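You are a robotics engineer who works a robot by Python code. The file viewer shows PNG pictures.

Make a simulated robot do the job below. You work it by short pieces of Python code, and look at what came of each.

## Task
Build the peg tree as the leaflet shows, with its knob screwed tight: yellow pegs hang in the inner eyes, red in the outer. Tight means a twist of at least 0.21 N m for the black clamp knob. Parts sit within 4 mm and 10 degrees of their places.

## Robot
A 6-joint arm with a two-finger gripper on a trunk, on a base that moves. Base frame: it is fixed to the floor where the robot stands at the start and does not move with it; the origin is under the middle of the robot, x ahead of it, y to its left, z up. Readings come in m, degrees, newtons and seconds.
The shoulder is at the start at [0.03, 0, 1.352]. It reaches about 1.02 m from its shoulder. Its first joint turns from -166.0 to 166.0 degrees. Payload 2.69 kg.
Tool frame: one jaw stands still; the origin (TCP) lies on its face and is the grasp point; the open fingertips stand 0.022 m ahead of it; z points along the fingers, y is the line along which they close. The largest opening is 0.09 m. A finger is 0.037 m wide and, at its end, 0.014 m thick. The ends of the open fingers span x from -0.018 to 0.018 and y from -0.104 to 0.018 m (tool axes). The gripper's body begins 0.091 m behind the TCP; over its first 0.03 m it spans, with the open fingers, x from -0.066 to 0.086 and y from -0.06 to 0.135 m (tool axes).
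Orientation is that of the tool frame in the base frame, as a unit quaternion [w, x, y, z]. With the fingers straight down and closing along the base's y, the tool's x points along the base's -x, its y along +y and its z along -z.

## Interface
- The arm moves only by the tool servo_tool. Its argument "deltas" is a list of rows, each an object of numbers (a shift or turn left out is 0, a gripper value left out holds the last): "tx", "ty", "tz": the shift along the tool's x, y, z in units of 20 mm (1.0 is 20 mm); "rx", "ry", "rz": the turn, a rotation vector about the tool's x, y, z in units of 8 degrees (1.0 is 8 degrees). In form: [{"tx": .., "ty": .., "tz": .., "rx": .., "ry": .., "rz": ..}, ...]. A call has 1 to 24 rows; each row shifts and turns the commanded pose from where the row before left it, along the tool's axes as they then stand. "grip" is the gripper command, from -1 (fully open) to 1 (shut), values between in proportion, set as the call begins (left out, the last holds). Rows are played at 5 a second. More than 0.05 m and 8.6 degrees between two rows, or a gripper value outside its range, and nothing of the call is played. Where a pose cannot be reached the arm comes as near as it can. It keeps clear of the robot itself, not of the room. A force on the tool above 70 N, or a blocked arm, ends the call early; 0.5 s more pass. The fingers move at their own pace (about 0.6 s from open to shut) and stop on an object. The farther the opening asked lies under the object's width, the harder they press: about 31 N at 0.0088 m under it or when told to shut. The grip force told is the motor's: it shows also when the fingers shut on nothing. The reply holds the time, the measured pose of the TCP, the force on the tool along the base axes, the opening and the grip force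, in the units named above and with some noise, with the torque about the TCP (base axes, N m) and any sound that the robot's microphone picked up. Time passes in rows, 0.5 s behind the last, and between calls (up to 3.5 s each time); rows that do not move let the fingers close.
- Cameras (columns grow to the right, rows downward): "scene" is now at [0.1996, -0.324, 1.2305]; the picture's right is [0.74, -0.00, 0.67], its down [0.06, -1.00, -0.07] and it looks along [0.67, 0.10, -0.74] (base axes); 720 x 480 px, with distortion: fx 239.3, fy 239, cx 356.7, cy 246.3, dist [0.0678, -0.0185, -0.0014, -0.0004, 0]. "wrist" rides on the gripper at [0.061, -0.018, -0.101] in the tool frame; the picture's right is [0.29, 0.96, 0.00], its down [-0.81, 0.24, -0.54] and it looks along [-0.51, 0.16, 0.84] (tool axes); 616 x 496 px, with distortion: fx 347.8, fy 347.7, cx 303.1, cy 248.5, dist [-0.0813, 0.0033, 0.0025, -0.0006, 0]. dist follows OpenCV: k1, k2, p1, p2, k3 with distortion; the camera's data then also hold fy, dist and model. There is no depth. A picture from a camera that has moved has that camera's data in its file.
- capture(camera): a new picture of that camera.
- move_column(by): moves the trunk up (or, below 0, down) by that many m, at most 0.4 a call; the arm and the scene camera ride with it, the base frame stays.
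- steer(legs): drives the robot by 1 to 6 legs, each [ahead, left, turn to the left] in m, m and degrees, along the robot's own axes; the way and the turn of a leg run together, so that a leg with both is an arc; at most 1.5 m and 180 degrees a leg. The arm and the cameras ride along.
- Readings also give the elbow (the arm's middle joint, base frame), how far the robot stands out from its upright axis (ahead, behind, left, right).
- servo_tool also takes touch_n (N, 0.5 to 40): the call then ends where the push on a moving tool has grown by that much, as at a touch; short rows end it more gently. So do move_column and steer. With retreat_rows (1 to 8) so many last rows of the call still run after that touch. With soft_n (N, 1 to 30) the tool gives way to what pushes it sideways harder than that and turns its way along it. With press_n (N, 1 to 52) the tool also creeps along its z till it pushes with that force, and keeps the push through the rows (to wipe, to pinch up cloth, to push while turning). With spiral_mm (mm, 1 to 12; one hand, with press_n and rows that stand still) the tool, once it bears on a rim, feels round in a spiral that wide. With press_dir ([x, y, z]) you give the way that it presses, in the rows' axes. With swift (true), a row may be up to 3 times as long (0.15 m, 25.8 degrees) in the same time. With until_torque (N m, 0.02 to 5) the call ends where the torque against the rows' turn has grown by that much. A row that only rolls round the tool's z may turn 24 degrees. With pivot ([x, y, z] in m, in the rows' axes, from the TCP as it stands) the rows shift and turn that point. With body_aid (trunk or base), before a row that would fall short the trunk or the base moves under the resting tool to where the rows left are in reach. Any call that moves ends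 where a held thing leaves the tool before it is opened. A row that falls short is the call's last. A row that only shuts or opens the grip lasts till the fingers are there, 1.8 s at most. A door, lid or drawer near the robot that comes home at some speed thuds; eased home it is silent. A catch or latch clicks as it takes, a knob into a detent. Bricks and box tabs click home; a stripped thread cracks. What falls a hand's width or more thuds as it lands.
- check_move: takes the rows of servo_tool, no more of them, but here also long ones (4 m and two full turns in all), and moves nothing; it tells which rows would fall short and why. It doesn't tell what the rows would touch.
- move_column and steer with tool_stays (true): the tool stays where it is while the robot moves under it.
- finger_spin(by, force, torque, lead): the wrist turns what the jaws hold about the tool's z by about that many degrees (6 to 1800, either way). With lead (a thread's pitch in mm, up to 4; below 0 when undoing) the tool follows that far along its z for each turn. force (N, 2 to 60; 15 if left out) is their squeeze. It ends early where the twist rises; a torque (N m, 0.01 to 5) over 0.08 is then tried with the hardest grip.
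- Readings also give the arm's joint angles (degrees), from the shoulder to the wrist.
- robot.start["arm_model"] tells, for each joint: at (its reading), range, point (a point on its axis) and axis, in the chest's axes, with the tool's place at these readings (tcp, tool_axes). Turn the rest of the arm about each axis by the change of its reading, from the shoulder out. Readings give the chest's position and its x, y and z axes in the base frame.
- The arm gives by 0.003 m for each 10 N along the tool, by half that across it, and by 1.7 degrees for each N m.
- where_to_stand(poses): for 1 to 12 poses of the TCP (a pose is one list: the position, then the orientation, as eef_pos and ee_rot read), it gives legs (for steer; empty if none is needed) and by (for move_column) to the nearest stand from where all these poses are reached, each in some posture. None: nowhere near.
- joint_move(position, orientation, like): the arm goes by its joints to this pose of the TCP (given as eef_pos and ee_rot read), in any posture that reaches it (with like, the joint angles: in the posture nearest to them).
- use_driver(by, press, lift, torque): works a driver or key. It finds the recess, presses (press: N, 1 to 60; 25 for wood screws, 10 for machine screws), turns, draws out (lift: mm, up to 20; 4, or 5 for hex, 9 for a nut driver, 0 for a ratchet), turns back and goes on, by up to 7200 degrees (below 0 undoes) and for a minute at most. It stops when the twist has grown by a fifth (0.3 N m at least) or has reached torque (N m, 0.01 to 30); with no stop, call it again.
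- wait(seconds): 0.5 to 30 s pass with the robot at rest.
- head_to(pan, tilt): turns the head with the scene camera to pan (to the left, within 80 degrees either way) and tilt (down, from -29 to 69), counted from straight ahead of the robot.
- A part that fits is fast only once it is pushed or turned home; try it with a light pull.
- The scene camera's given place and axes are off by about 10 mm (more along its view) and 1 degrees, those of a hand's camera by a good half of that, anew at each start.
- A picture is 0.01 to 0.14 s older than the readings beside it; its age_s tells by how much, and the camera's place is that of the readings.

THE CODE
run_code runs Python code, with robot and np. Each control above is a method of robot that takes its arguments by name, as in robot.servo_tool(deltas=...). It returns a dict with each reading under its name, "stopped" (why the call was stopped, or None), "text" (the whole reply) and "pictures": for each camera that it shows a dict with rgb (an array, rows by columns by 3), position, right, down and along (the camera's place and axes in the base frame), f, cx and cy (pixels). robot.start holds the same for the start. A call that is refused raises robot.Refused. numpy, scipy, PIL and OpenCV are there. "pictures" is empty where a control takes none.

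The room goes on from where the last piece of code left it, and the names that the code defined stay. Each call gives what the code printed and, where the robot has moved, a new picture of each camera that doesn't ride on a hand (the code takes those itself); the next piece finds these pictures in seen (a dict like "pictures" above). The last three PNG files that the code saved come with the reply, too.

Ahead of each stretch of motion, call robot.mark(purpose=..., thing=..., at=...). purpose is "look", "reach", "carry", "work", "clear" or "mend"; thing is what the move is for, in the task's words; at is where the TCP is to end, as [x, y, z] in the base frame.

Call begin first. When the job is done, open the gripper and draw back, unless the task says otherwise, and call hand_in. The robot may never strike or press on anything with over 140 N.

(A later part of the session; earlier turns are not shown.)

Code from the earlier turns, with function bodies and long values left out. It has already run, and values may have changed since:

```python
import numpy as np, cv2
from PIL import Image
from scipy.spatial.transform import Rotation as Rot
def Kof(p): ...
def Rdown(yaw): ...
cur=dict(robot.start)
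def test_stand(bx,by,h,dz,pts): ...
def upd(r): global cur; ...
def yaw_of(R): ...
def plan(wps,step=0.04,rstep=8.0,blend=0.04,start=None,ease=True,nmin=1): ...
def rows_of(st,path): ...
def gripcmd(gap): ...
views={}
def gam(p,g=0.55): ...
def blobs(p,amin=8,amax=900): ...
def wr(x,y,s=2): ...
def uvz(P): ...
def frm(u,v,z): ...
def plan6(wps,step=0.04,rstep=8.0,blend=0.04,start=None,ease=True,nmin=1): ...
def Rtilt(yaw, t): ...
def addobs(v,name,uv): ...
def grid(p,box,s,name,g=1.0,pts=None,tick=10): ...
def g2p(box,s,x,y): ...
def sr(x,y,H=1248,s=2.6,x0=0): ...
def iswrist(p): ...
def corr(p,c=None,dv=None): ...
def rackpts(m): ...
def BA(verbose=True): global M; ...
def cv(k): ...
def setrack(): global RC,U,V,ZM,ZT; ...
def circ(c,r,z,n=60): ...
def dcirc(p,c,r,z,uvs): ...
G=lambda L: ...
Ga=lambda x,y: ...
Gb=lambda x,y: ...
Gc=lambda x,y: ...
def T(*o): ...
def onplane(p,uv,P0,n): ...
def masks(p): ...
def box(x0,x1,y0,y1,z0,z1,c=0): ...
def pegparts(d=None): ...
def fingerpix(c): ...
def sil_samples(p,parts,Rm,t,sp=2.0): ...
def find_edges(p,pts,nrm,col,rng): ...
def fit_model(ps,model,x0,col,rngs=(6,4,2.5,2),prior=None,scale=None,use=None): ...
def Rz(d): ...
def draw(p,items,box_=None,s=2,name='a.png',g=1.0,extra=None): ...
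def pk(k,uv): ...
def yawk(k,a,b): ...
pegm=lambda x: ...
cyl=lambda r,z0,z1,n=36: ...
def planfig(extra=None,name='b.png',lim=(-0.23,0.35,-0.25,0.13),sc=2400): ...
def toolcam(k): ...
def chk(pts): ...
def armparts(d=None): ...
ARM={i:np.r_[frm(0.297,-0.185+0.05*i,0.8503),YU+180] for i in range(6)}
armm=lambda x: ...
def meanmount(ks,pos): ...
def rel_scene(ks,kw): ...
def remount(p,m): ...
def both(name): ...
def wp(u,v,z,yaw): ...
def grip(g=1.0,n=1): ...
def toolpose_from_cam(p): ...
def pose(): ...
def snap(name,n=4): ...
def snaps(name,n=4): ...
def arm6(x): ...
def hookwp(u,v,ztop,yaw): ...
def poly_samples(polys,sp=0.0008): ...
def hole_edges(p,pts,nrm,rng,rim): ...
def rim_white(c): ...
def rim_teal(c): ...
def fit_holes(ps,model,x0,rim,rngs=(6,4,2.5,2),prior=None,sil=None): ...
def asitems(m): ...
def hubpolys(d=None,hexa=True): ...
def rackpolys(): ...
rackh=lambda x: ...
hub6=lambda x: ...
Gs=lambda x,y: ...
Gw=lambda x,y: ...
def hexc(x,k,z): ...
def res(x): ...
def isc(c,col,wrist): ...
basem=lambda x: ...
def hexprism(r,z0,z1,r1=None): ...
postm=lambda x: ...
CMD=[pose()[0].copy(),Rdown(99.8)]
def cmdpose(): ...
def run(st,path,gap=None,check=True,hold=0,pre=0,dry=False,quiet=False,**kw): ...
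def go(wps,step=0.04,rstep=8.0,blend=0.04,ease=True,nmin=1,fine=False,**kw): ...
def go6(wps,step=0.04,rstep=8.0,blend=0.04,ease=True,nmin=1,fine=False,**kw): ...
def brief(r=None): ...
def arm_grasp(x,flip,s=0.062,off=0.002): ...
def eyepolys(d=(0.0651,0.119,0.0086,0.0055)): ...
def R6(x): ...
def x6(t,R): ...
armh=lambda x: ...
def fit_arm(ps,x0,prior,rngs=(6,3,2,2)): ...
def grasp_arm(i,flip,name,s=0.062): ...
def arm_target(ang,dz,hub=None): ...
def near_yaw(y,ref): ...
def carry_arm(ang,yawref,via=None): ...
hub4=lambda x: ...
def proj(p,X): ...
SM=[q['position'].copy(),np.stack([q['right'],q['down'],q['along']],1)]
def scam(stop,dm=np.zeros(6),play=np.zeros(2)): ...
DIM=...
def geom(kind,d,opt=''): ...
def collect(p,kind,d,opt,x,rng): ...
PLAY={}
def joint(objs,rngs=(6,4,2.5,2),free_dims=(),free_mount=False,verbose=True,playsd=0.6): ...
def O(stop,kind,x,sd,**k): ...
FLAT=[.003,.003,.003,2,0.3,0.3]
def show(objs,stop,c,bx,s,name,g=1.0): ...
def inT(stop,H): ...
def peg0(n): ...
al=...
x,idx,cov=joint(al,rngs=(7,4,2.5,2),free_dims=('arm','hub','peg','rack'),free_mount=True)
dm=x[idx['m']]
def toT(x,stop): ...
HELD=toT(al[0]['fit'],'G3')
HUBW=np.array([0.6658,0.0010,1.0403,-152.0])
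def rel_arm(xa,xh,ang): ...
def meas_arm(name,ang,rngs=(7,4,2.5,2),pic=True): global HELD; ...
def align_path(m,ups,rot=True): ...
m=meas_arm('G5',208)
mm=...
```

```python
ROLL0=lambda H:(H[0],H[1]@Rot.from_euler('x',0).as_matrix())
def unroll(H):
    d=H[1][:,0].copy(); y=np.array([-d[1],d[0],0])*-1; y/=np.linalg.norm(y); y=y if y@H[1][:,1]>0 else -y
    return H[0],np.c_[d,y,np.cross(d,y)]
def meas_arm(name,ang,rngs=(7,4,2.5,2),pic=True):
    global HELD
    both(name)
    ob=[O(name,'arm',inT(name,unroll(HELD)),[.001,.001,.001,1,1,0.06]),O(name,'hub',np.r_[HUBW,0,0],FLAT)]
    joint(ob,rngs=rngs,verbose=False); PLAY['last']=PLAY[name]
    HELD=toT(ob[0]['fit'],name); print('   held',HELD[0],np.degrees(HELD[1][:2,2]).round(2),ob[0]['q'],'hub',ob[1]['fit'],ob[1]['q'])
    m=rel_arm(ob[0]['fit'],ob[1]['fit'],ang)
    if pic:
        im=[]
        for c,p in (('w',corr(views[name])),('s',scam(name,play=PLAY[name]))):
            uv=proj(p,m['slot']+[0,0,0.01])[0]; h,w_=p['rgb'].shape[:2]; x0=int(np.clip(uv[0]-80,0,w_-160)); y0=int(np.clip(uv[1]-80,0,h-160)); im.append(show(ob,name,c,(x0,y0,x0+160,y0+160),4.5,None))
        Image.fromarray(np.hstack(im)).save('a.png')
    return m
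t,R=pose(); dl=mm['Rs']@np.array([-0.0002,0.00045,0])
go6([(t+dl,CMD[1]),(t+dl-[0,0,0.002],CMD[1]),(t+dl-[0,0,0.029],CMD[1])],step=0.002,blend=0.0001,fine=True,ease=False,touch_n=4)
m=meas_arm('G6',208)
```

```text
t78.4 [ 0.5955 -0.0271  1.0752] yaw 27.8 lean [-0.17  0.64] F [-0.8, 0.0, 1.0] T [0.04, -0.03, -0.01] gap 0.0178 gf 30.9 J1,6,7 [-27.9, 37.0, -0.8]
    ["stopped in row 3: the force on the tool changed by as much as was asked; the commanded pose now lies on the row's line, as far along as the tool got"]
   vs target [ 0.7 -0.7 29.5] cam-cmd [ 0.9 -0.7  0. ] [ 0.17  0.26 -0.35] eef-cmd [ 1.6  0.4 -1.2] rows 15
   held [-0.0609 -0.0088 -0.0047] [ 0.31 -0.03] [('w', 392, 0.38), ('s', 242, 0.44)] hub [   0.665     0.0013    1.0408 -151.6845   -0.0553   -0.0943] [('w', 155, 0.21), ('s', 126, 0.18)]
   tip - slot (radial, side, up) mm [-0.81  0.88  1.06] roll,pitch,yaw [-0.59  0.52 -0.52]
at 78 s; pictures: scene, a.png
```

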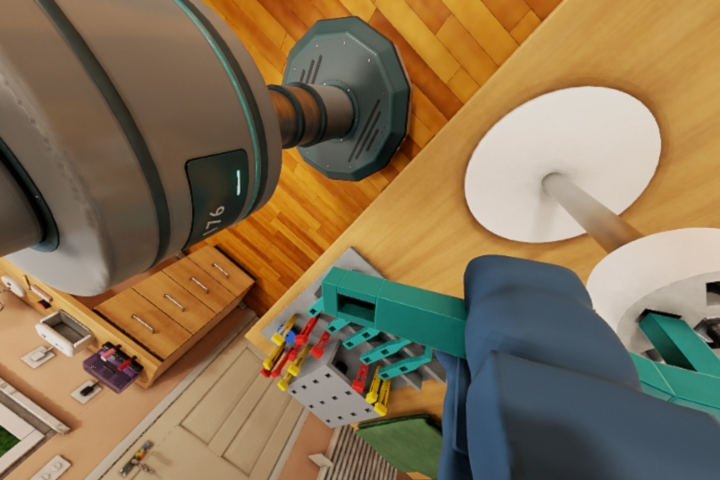

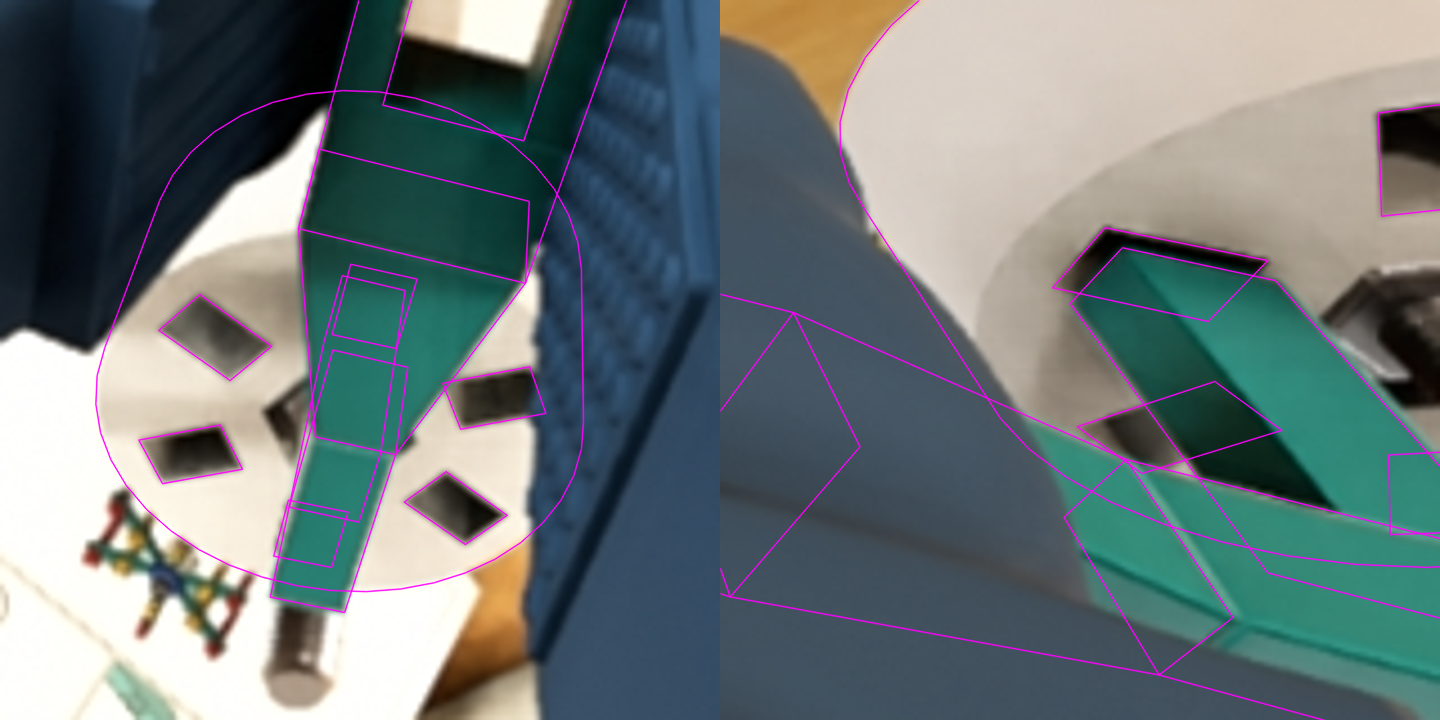

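```python
def feel(press=3,mm=2.5,n=3,**kw):
    r=upd(robot.servo_tool(deltas=[dict(tx=0.0)]*n,press_n=press,spiral_mm=mm,**kw)); brief(); CMD[0]=pose()[0].copy(); print(r['text'].split('\n')[0][:400]); return r
robot.mark(purpose='work',thing='teal arm (feel it into the hub slot)',at=list(pose()[0]-[0,0,0.026]))
feel(3,2.5)
m=meas_arm('G7',208)
```

```text
t84.9 [ 0.5947 -0.0267  1.0476] yaw 28.1 lean [-0.34  0.07] F [0.3, -0.1, 1.2] T [0.0, -0.08, -0.03] gap 0.0178 gf 30.9 J1,6,7 [-28.2, 33.5, -0.2]
    ['mean force: [-0.45, -0.08, 0.46]', 'the tool went since the first touch: [-0.001, 0.0005, -0.0259]', 'stopped in row 3: it sank and bears again, or is held from two sides; the commanded pose is now the measured one']
time_s: 84.9
   held [-0.0609 -0.0089 -0.0047] [ 0.71 -0.  ] [('w', 393, 0.27), ('s', 192, 0.32)] hub [   0.6654    0.0009    1.0409 -152.1545    0.3066   -0.0147] [('w', 189, 0.27)]
   tip - slot (radial, side, up) mm [ -0.05  -0.09 -26.91] roll,pitch,yaw [-0.21  0.13  0.18]
at 85 s; pictures: scene, a.png
```

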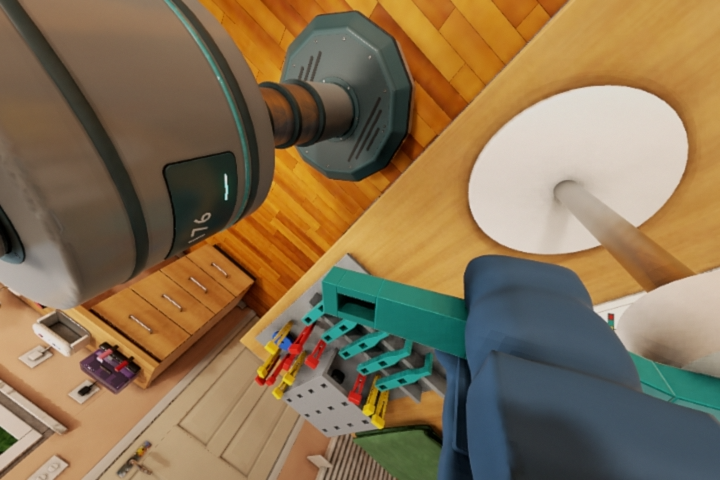

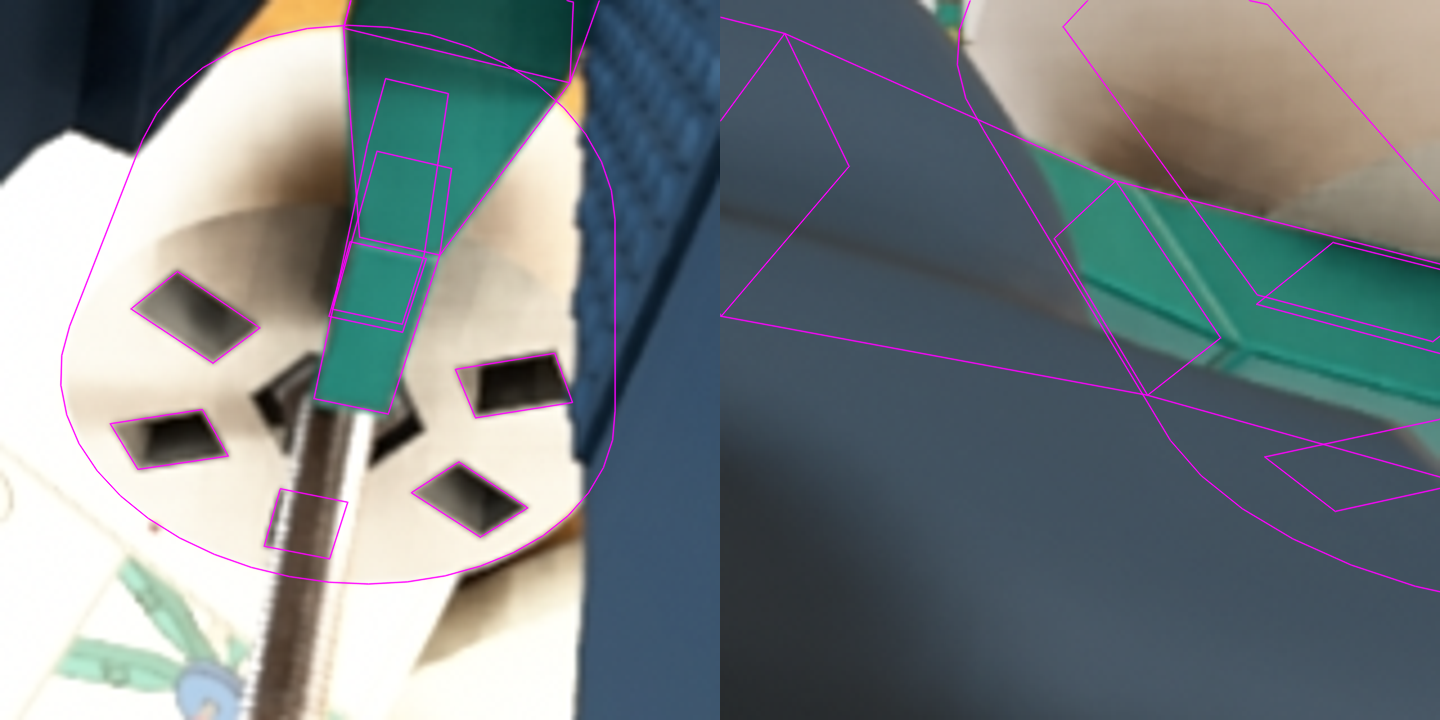

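```python
def cyaw(): return near_yaw(yaw_of(CMD[1]),-(cur['joint angles'][0]+cur['joint angles'][6]))
def leave_to(hv,thing,nxt,gap,at,zup=1.10,via=None,back=0.0015):
    t,R=cmdpose(); y0=cyaw(); a=t+R[:,1]*back
    robot.mark(purpose='clear',thing=thing,at=[float(a[0]),float(a[1]),zup])
    wps=[(a[0],a[1],t[2]+0.003,y0),(a[0],a[1],zup,y0)]+(via or [])+[(hv[0],hv[1],hv[2]+0.045,hv[3]),hv]
    st,path=plan(wps,0.04,8.0,0.02,start=cmdpose())
    k=next(i for i,(p,_) in enumerate(path) if p[2]>zup-0.03)+1
    robot.mark(purpose='reach',thing=nxt,at=[float(v) for v in at])
    return run(st,path,gap=gap,pre=1)
def see_arm(i,name):
    both(name); ob=[O(name,'arm',np.r_[ARM[i],0,0],FLAT)]; joint(ob,rngs=(8,4,2.5,2),verbose=False); x=ob[0]['fit']; print('   arm',i,uvz(x[:3]),x[3:].round(2),ob[0]['q'])
    assert ob[0]['q'][0][1]>150 and ob[0]['q'][0][2]<0.6
    ARM[i]=x[:4].copy(); show(ob,name,'w',None,1.5,'b.png')
def grasp_arm(i,flip,name,s=0.062):
    x=ARM[i]; g1=arm_grasp(x,flip,s,0.003); g2=arm_grasp(x,flip,s,0.0012)
    robot.mark(purpose='reach',thing='teal arm',at=list(g2[:3]))
    go([(g1[0],g1[1],x[2]+0.03,g1[3]),(g1[0],g1[1],x[2]+0.008,g1[3]),g2],gap=0.026,step=0.014,blend=0.006,fine=True)
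    grip(1.0); assert 0.016<cur['finger_gap']<0.0205
    both(name); sg=-1 if flip else 1
    ob=[O(name,'arm',inT(name,(np.array([-sg*s,-0.0088,-0.004]),np.diag([sg,-sg,-1.]))),[.003,.001,.002,1,1.0,0.1])]
    joint(ob,rngs=(9,5,3,2),verbose=False); H=toT(ob[0]['fit'],name); print('   in tool',H[0],np.degrees(H[1][:2,2]).round(2),ob[0]['q'])
    show(ob,name,'w',None,1.5,'b.png'); return H
def arm_target(ang,dz,hub=None):
    hub=HUBW if hub is None else hub
    a=hub[3]+60*np.round((ang-hub[3])/60)
    Ra=Rz(a); ta=hub[:3]+Ra@np.array([0.0144,0,0.038+dz])
    Rt=Rdown(yaw_of(Ra@HELD[1].T)); return ta-Rt@HELD[0],Rt
HUBW=np.array([0.6655,0.0012,1.0403,-152.0])
g=arm_grasp(ARM[4],False)
leave_to((g[0],g[1],0.905,g[3]),'teal arm','teal arm',0.026,g[:3],via=[(0.64,-0.2,1.08,55)])
see_arm(4,'H1')
HELD=grasp_arm(4,False,'H2')
```

```text
t89.2 [ 0.7315 -0.3739  0.9053] yaw 80.0 lean [-0.52 -0.39] F [-0.6, 0.2, 0.2] T [0.0, -0.01, 0.02] gap 0.026 gf 0.0 J1,6,7 [14.9, 27.9, -93.9]
   vs target [-1.6 -0.9  0.3] cam-cmd [-1.6 -0.9  0.3] [-0.39  0.52  0.09] eef-cmd [ 0.7 -0.8 -0.4] rows 15
   arm 4 [0.2958 0.0144 0.8519] [259.83  -0.03  -0.06] [('w', 362, 0.2), ('s', 267, 0.17)]
t90.8 [ 0.7331 -0.3747  0.8472] yaw 79.9 lean [-0.49 -0.34] F [0.2, -0.2, -0.8] T [0.0, 0.04, -0.02] gap 0.026 gf 0.0 J1,6,7 [15.0, 23.3, -93.9]
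   vs target [ 0.1 -0.2 -0.7] cam-cmd [-1.1 -0.8 -0.5] [-0.34  0.49  0.05] eef-cmd [-1.5 -1.6 -0.1] rows 6
t91.3 [ 0.7318 -0.3755  0.8482] yaw 79.9 lean [-0.17 -0.48] F [0.3, -0.8, 0.4] T [-0.05, -0.01, 0.03] gap 0.018 gf 31.6 J1,6,7 [15.1, 22.7, -94.1]
    ['mean force: [0.06, 0.25, -0.08]']
   in tool [-0.0635 -0.009  -0.0039] [ 0.32 -0.01] [('w', 389, 0.25), ('s', 242, 0.21)]
at 91 s; pictures: scene, b.png
```

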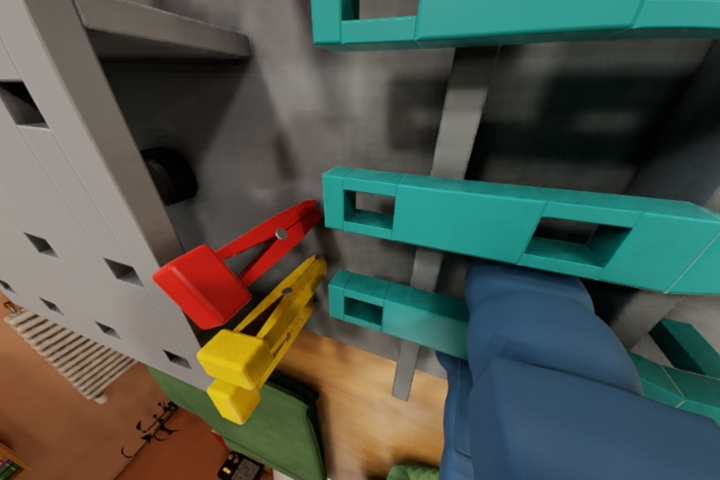

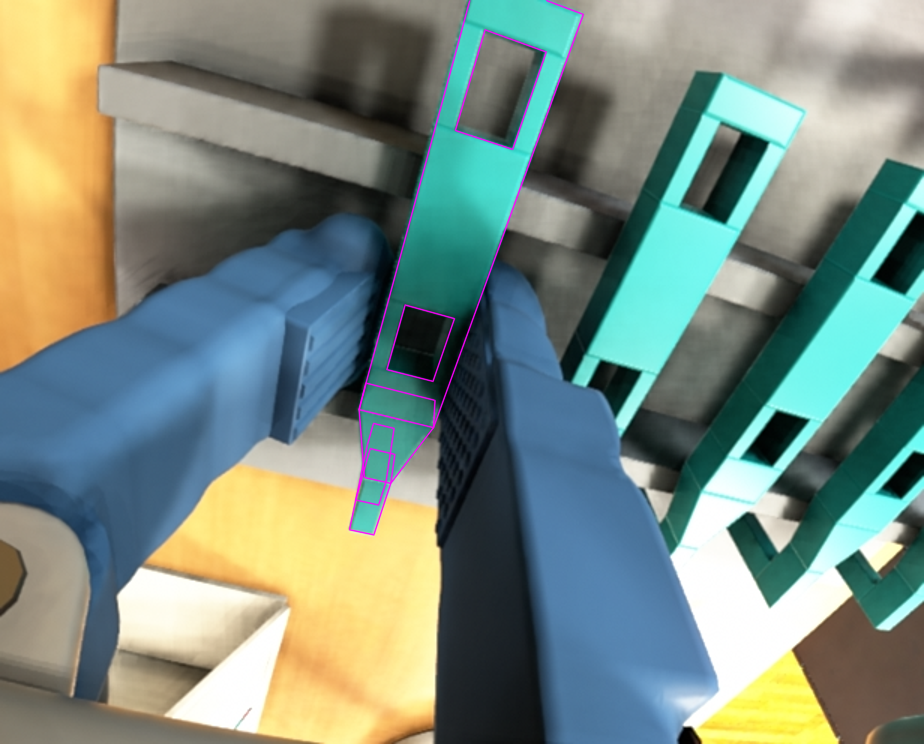

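```python
def carry_arm(ang,yawref,via=None,dz=0.006):
    tp,Rt=arm_target(ang,dz); yw=near_yaw(yaw_of(Rt),yawref); t,R=cmdpose(); y0=cyaw()
    robot.mark(purpose='carry',thing='teal arm',at=list(tp-[0,0,0.032]))
    wps=[(t[0],t[1],0.94,y0)]+(via or [])+[(tp[0],tp[1],1.125,yw),(tp[0],tp[1],tp[2],yw)]
    return go(wps,blend=0.025)
carry_arm(148,-32,via=[(0.61,-0.16,1.12,20)])
m=meas_arm('H3',148)
```

```text
t96.2 [0.6063 0.0492 1.0801] yaw -31.8 lean [-0.19 -0.1 ] F [0.9, -0.2, -0.3] T [0.03, -0.01, -0.02] gap 0.018 gf 31.0 J1,6,7 [-35.7, 42.1, 67.3]
   vs target [ 2.2 -0.6 -0.2] cam-cmd [ 2.2 -0.6 -0.2] [-0.1   0.19 -0.08] eef-cmd [ 3.  -0.8 -0.2] rows 19
   held [-0.0635 -0.0091 -0.0042] [0.44 0.  ] [('w', 407, 0.36), ('s', 264, 0.59)] hub [   0.666     0.001     1.0403 -150.8587    0.3624   -0.1106] [('w', 99, 0.32), ('s', 122, 0.48)]
   tip - slot (radial, side, up) mm [-1.97 -0.65  6.01] roll,pitch,yaw [ 0.56  0.24 -1.18]
at 96 s; pictures: scene, a.png
```

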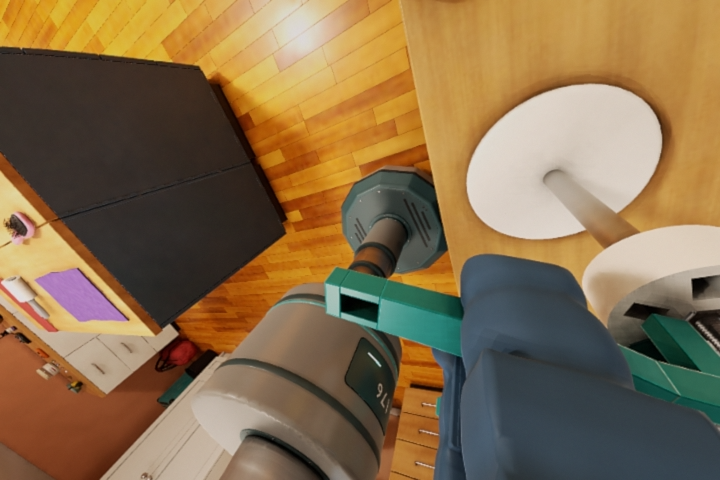

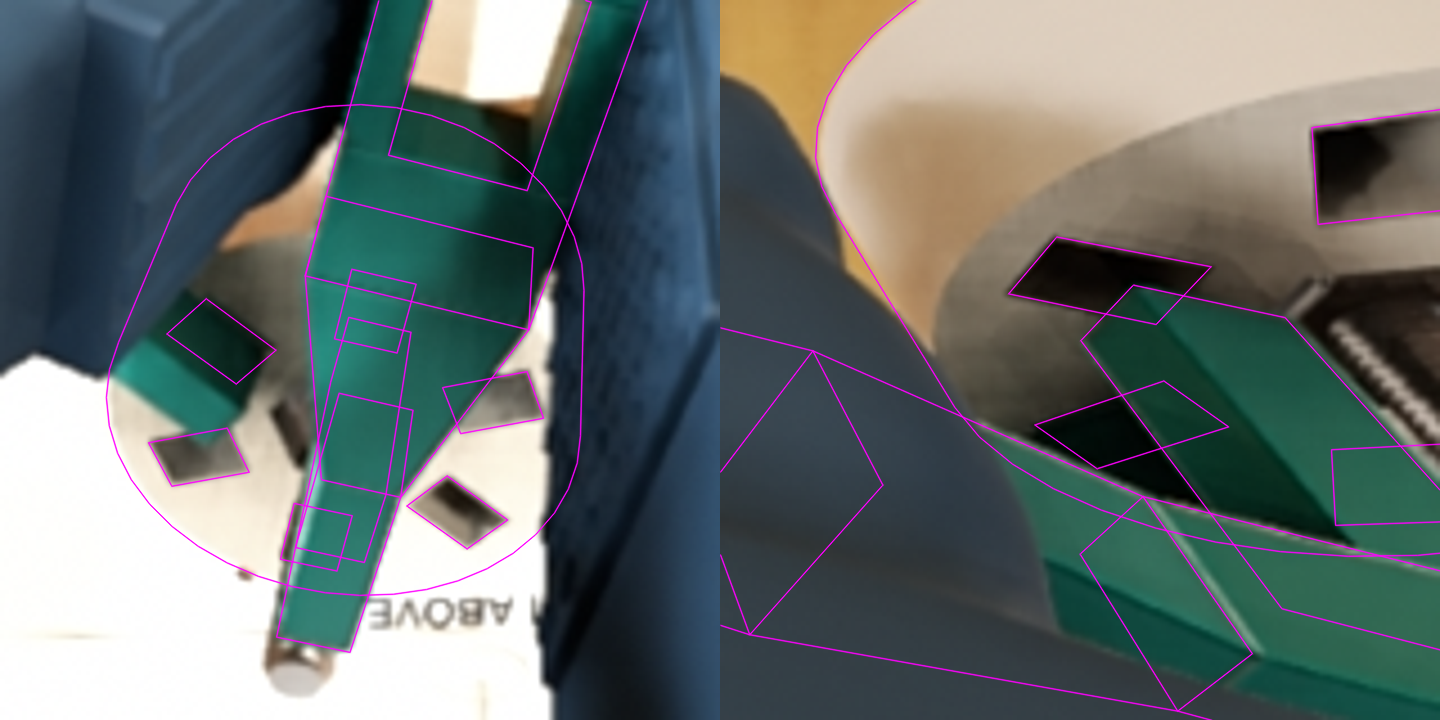

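```python
def insert_arm(m,ang,name):
    m=dict(m); m['rv']=m['rv']*[0.5,0.7,0.7]
    go6(align_path(m,[0.0015]),step=0.004,fine=True,ease=False)
    robot.mark(purpose='work',thing='teal arm (feel it into the hub slot)',at=list(pose()[0]-[0,0,0.027]))
    feel(3,2.5)
    return meas_arm(name,ang)
m=insert_arm(m,148,'H4')
```

```text
t96.9 [0.6021 0.0503 1.0754] yaw -31.0 lean [-0.06  0.04] F [-0.3, 0.3, -0.8] T [0.03, 0.0, 0.01] gap 0.018 gf 30.6 J1,6,7 [-35.8, 40.8, 66.6]
   vs target [-1.6  1.5 -0.4] cam-cmd [ 0.1  1.  -0.6] [-0.27  0.03 -0.11] eef-cmd [ 1.5  0.1 -0.5] rows 2
t114.4 [0.6048 0.0523 1.0447] yaw -32.3 lean [ 1.25 -1.92] F [-0.5, -0.4, 0.9] T [-0.02, 0.03, -0.06] gap 0.0182 gf 31.0 J1,6,7 [-37.1, 37.2, 72.5]
    ['mean force: [0.18, -0.18, 1.73]', 'the tool went since the first touch: [0.0014, 0.0019, -0.0035]', 'stopped in row 3: it sank and bears again, or is held from two sides; the commanded pose is now the measured one']
time_s: 114.4
   held [-0.0634 -0.0092 -0.0058] [1.93 0.01] [('w', 410, 0.39), ('s', 221, 0.26)] hub [   0.6664    0.0024    1.0414 -151.9139    0.16      0.2828] [('w', 142, 0.57)]
   tip - slot (radial, side, up) mm [ -1.28   0.32 -26.54] roll,pitch,yaw [ 0.96  3.69 -0.63]
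at 114 s; pictures: scene, a.png
```

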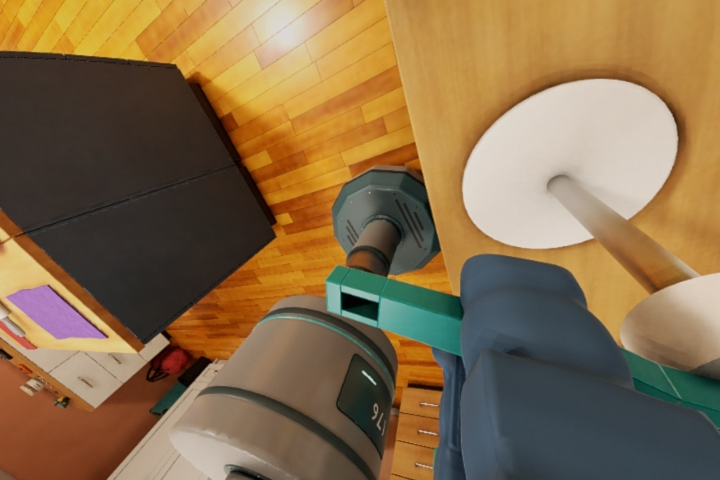

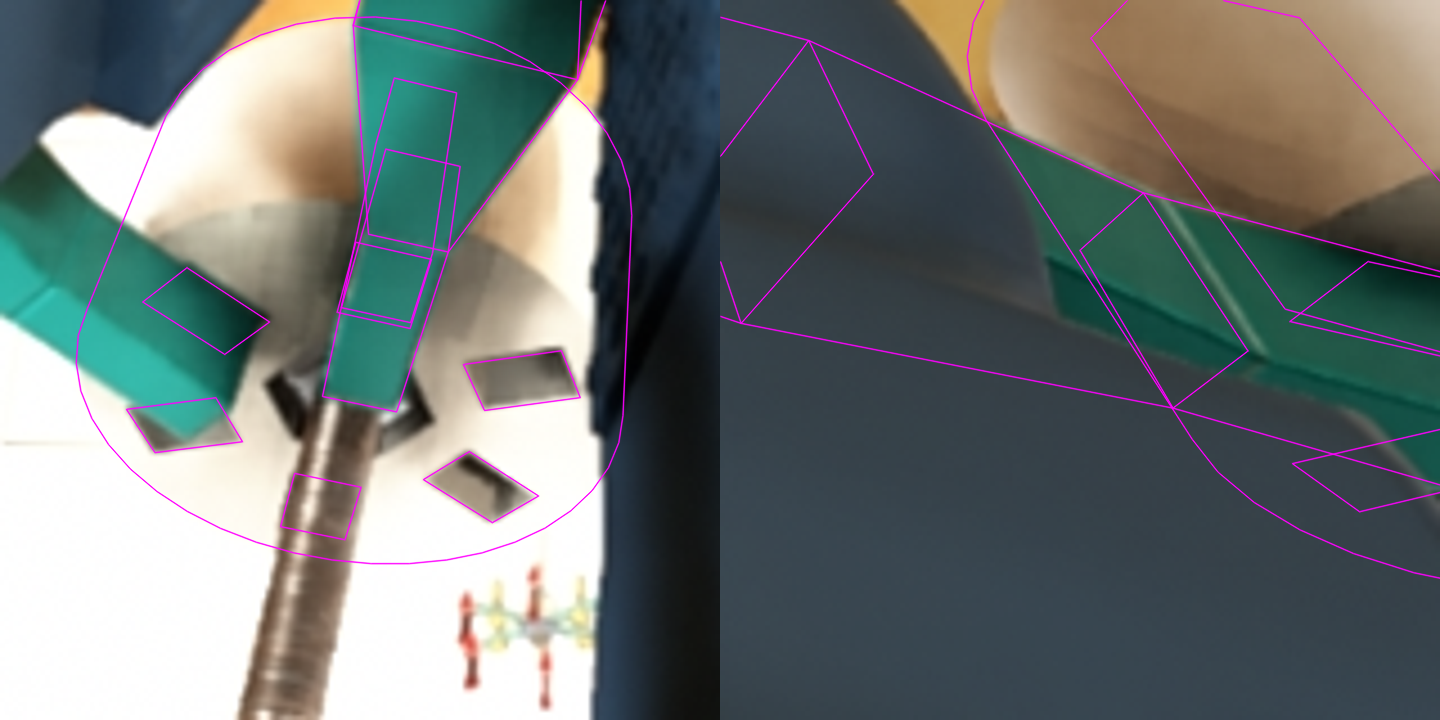

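```python
CMD[0],CMD[1]=pose()[0].copy(),pose()[1].copy()
def feel(press=3,mm=2.5,n=3,**kw):
    r=upd(robot.servo_tool(deltas=[dict(tx=0.0)]*n,press_n=press,spiral_mm=mm,**kw)); brief(); p,R=pose()
    CMD[0]=(p+np.array(r['eef_pos']))/2; CMD[1]=R.copy(); return r
g=arm_grasp(ARM[1],True)
leave_to((g[0],g[1],0.905,g[3]),'teal arm','teal arm',0.027,g[:3],via=[(0.60,-0.2,1.09,-75)],zup=1.105,back=0.002)
see_arm(1,'I1')
```

```text
t119.2 [ 0.6063 -0.3485  0.9056] yaw -99.7 lean [0.08 0.14] F [-0.3, 0.3, -0.2] T [0.03, 0.01, 0.01] gap 0.0273 gf 0.1 J1,6,7 [16.3, 11.9, 83.1]
   vs target [-1.8  2.2  0.6] cam-cmd [-1.8  2.2  0.6] [ 0.14 -0.08  0.37] eef-cmd [0.3 1.3 0.4] rows 17
   arm 1 [ 0.2975 -0.1354  0.8526] [260.72  -0.12   0.14] [('w', 348, 0.22), ('s', 284, 0.21)]
at 119 s; pictures: scene, b.png
```

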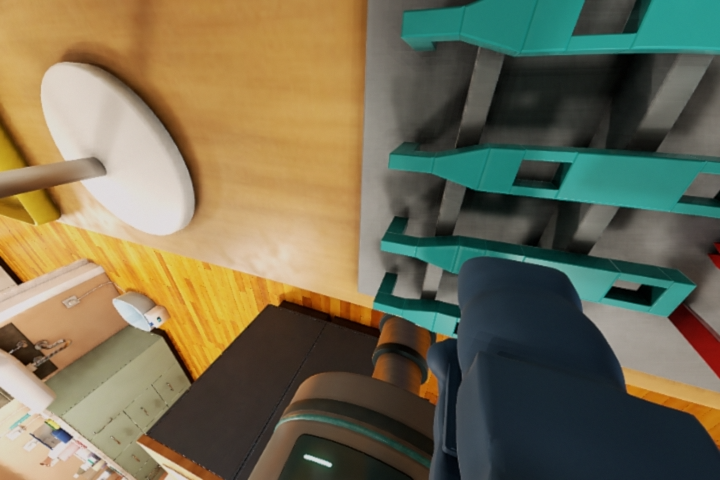

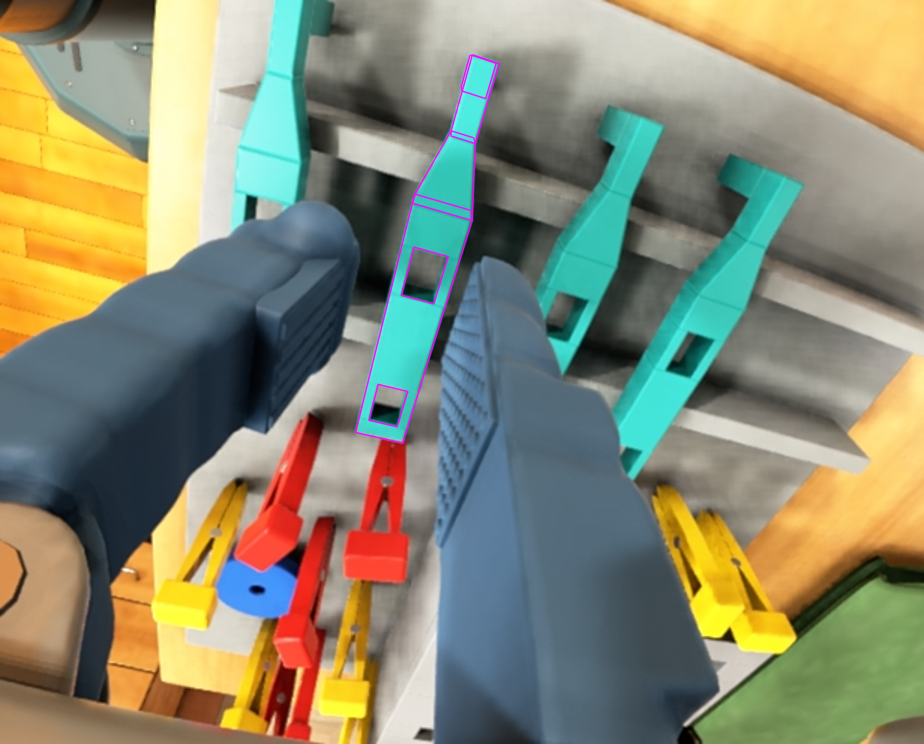

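```python
PLAY['last']=PLAY['I1']; print(PLAY['I1'],PLAY['H4'],PLAY['H3'])
def grasp_arm(i,flip,name,s=0.062,**kw):
    x=ARM[i]; g1=arm_grasp(x,flip,s,0.003); g2=arm_grasp(x,flip,s,0.0012)
    robot.mark(purpose='reach',thing='teal arm',at=list(g2[:3]))
    r=go([(g1[0],g1[1],x[2]+0.03,g1[3]),(g1[0],g1[1],x[2]+0.008,g1[3]),g2],gap=0.026 if abs(cur['finger_gap']-0.026)>0.003 else None,step=0.014,blend=0.006,fine=True,**kw)
    assert not r['stopped']
    grip(1.0); assert 0.016<cur['finger_gap']<0.0205
    both(name); sg=-1 if flip else 1
    ob=[O(name,'arm',inT(name,(np.array([-sg*s,-0.0088,-0.004]),np.diag([sg,-sg,-1.]))),[.003,.001,.002,1,1.0,0.1])]
    joint(ob,rngs=(9,5,3,2),verbose=False); PLAY['last']=PLAY[name]; H=toT(ob[0]['fit'],name); print('   in tool',H[0],np.degrees(H[1][:2,2]).round(2),ob[0]['q'])
    show(ob,name,'w',None,1.5,'b.png'); return H
HELD=grasp_arm(1,True,'I2',touch_n=7)
carry_arm(28,28,via=[(0.70,-0.17,1.12,-25)])
m=meas_arm('I3',28,rngs=(9,6,4,2.5,2))
```

```text
[-0.5521  0.0747] [-0.5427 -0.1341] [-0.3624 -0.1666]
t121.9 [ 0.6095 -0.3514  0.8464] yaw -99.3 lean [0.06 0.19] F [-0.9, -0.1, 0.4] T [-0.02, 0.02, 0.01] gap 0.0273 gf 0.0 J1,6,7 [16.7, 6.3, 81.7]
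   vs target [ 1.6 -1.  -2.2] cam-cmd [ 0.2  0.6 -1.8] [ 0.19 -0.06  0.02] eef-cmd [-0.6 -1.3 -0.6] rows 6
t122.7 [ 0.6099 -0.3519  0.847 ] yaw -99.2 lean [0.18 0.27] F [-0.2, -0.8, 0.6] T [-0.03, -0.01, 0.02] gap 0.0174 gf 31.1 J1,6,7 [16.8, 6.1, 81.2]
    ['mean force: [0.08, 0.5, 0.16]']
   in tool [ 0.0628 -0.0088 -0.0049] [ 1.04 -0.09] [('w', 430, 0.53), ('s', 152, 0.34)]
t128.2 [0.7307 0.0441 1.0802] yaw 28.0 lean [ 0.32 -0.08] F [0.3, -0.5, -0.3] T [0.01, 0.0, 0.01] gap 0.0174 gf 30.9 J1,6,7 [-28.2, 50.3, 0.2]
   vs target [ 1.3 -1.4  0.8] cam-cmd [ 1.3 -1.4  0.8] [-0.08 -0.32 -0.25] eef-cmd [ 0.3 -2.  -0.1] rows 21
   held [ 0.0629 -0.0088 -0.0062] [ 0.23 -0.03] [('w', 388, 0.37), ('s', 162, 0.26)] hub [   0.6662    0.0016    1.0417 -151.4833    0.2877    0.2212] [('w', 71, 0.38), ('s', 144, 0.45)]
   tip - slot (radial, side, up) mm [-0.05 -1.83  6.32] roll,pitch,yaw [ 0.02 -0.18 -0.71]
at 128 s; pictures: scene, b.png, a.png
```

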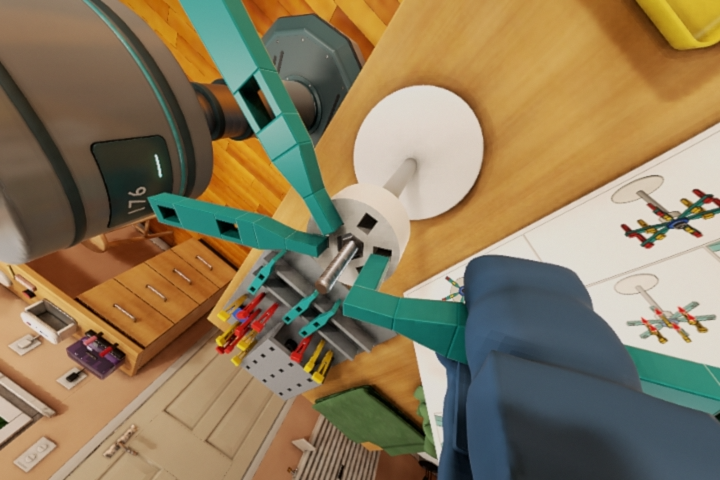

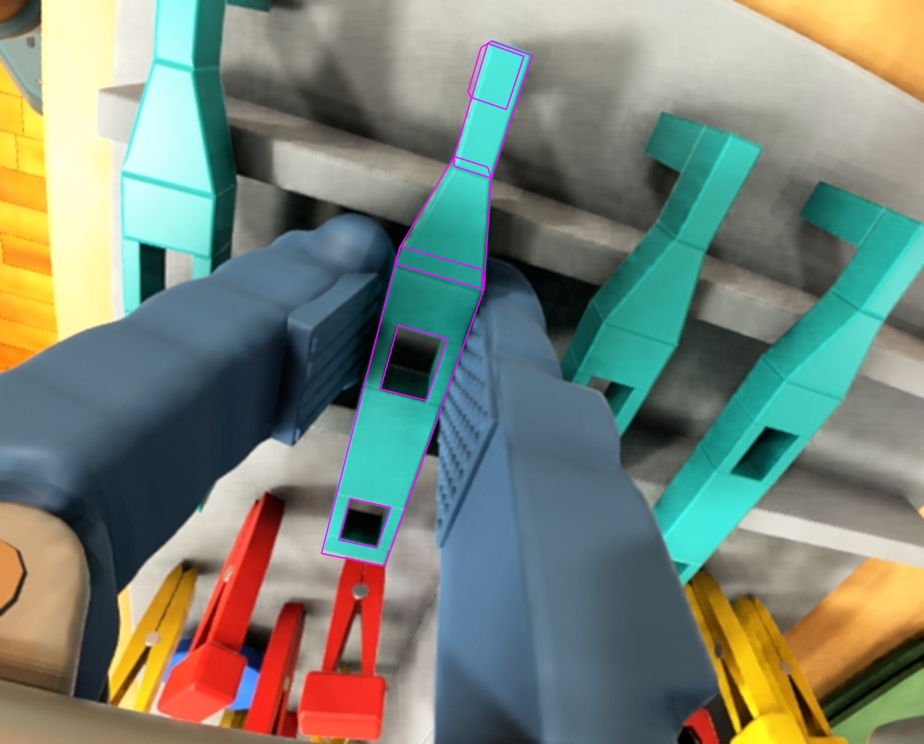

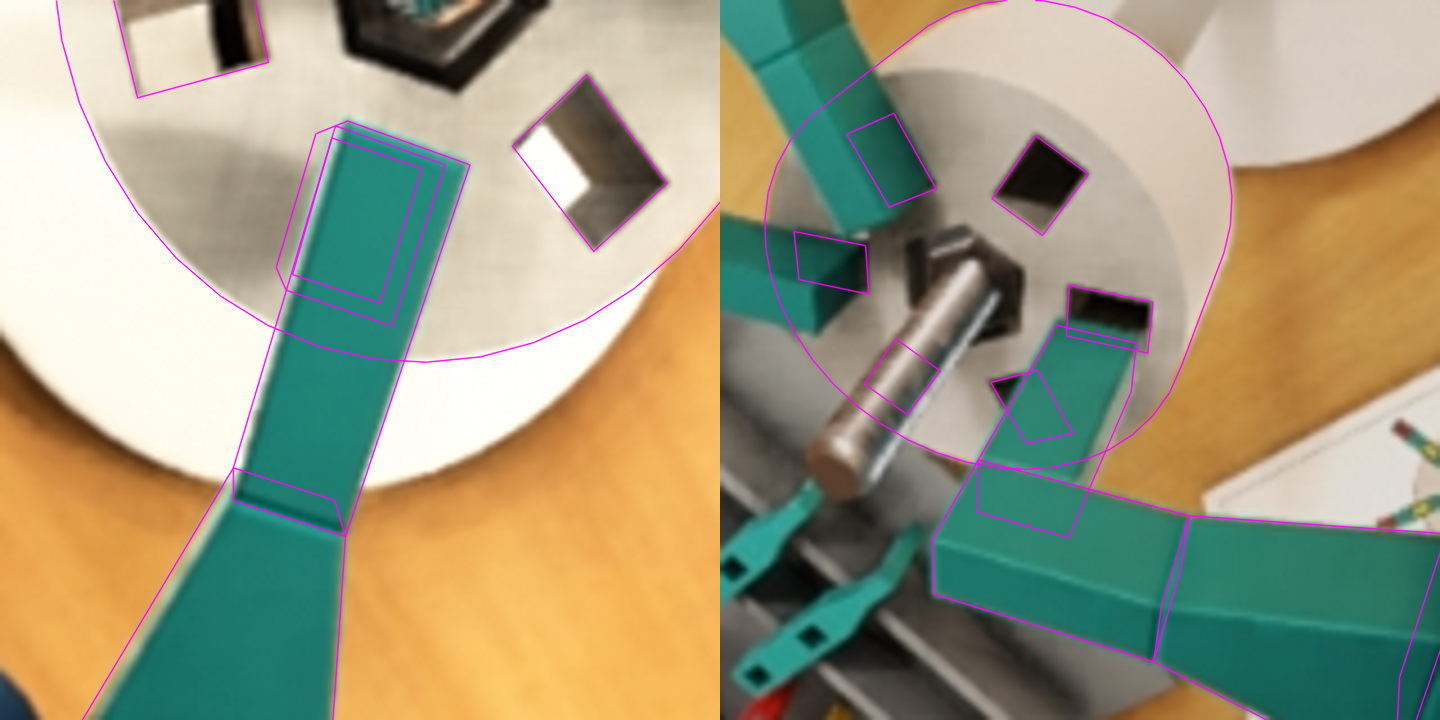

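```python
def refit_arm(name,ang,sdr=3):
    ob=[O(name,'arm',inT(name,HELD),[.001,.001,.001,1,1,sdr]),O(name,'hub',np.r_[HUBW,0,0],FLAT)]
    joint(ob,rngs=(6,4,3,2,2),verbose=False); H=toT(ob[0]['fit'],name); print('   held',H[0],np.degrees(H[1][:2,2]).round(2),ob[0]['q'],'hub',ob[1]['fit'],ob[1]['q'])
    m=rel_arm(ob[0]['fit'],ob[1]['fit'],ang); im=[]
    for c,p in (('w',corr(views[name])),('s',scam(name,play=PLAY[name]))):
        uv=proj(p,m['slot']+[0,0,0.01])[0]; h,w_=p['rgb'].shape[:2]; x0=int(np.clip(uv[0]-80,0,w_-160)); y0=int(np.clip(uv[1]-80,0,h-160)); im.append(show(ob,name,c,(x0,y0,x0+160,y0+160),4.5,None))
    Image.fromarray(np.hstack(im)).save('a.png'); return m,H
m,H=refit_arm('I3',28)
```

```text
held [ 0.0628 -0.0089 -0.0063] [ 0.14 -3.04] [('w', 416, 0.33), ('s', 164, 0.28)] hub [   0.6661    0.0016    1.0415 -151.5375    0.2775    0.229 ] [('w', 71, 0.32), ('s', 144, 0.46)]
   tip - slot (radial, side, up) mm [0.   0.03 6.72] roll,pitch,yaw [ 3.05 -0.11 -0.61]
at 128 s; pictures: a.png
```

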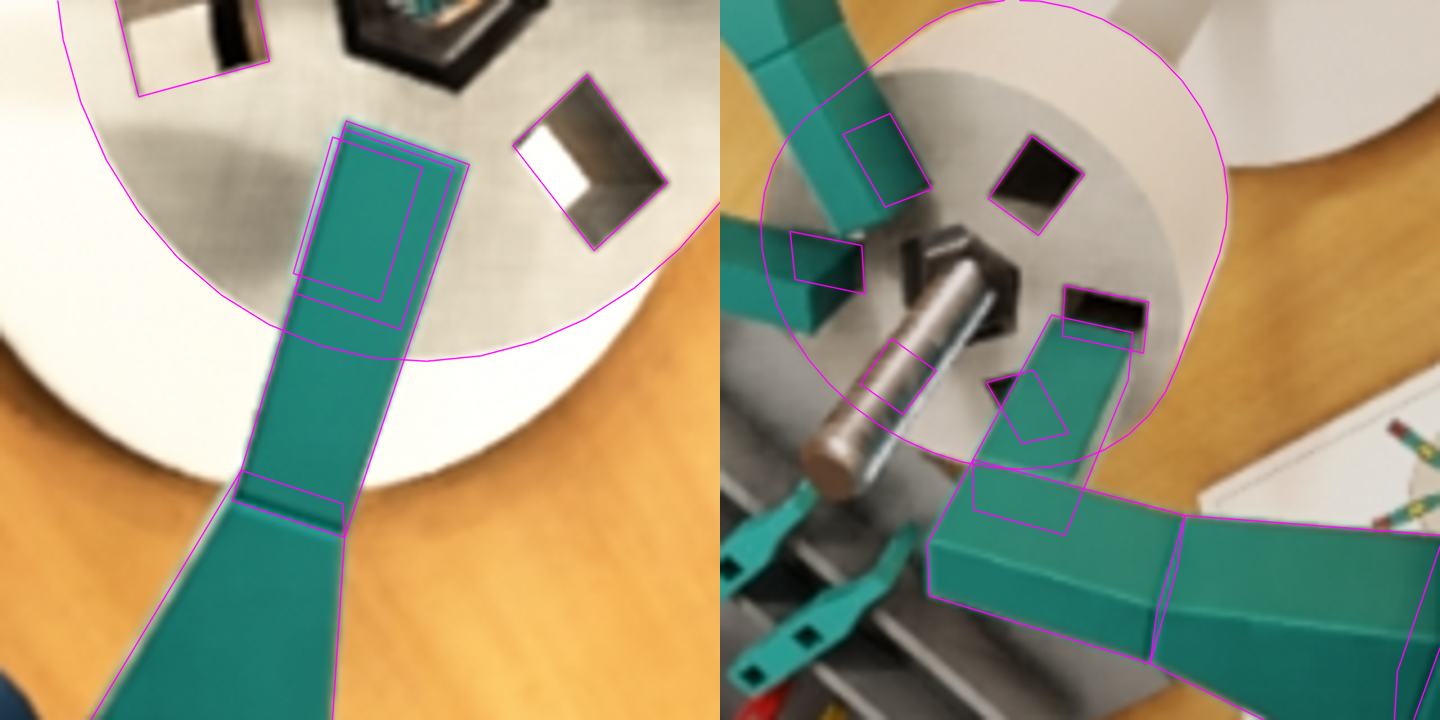

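```python
grid(views['I3'],(270,10,380,190),6.5,'a.png'); grid(views['sI3'],(335,235,420,325),11,'b.png',g=0.8)
a=draw(corr(views['I3']),[(armparts(),R6(m['xa']),m['xa'][:3]),armh(m['xa'])],(200,130,340,390),4.5,None); b=draw(corr(views['I3']),[],(200,130,340,390),4.5,None); Image.fromarray(np.hstack([a,b])).save('c.png')
```

```text
at 128 s; pictures: a.png, b.png, c.png
```

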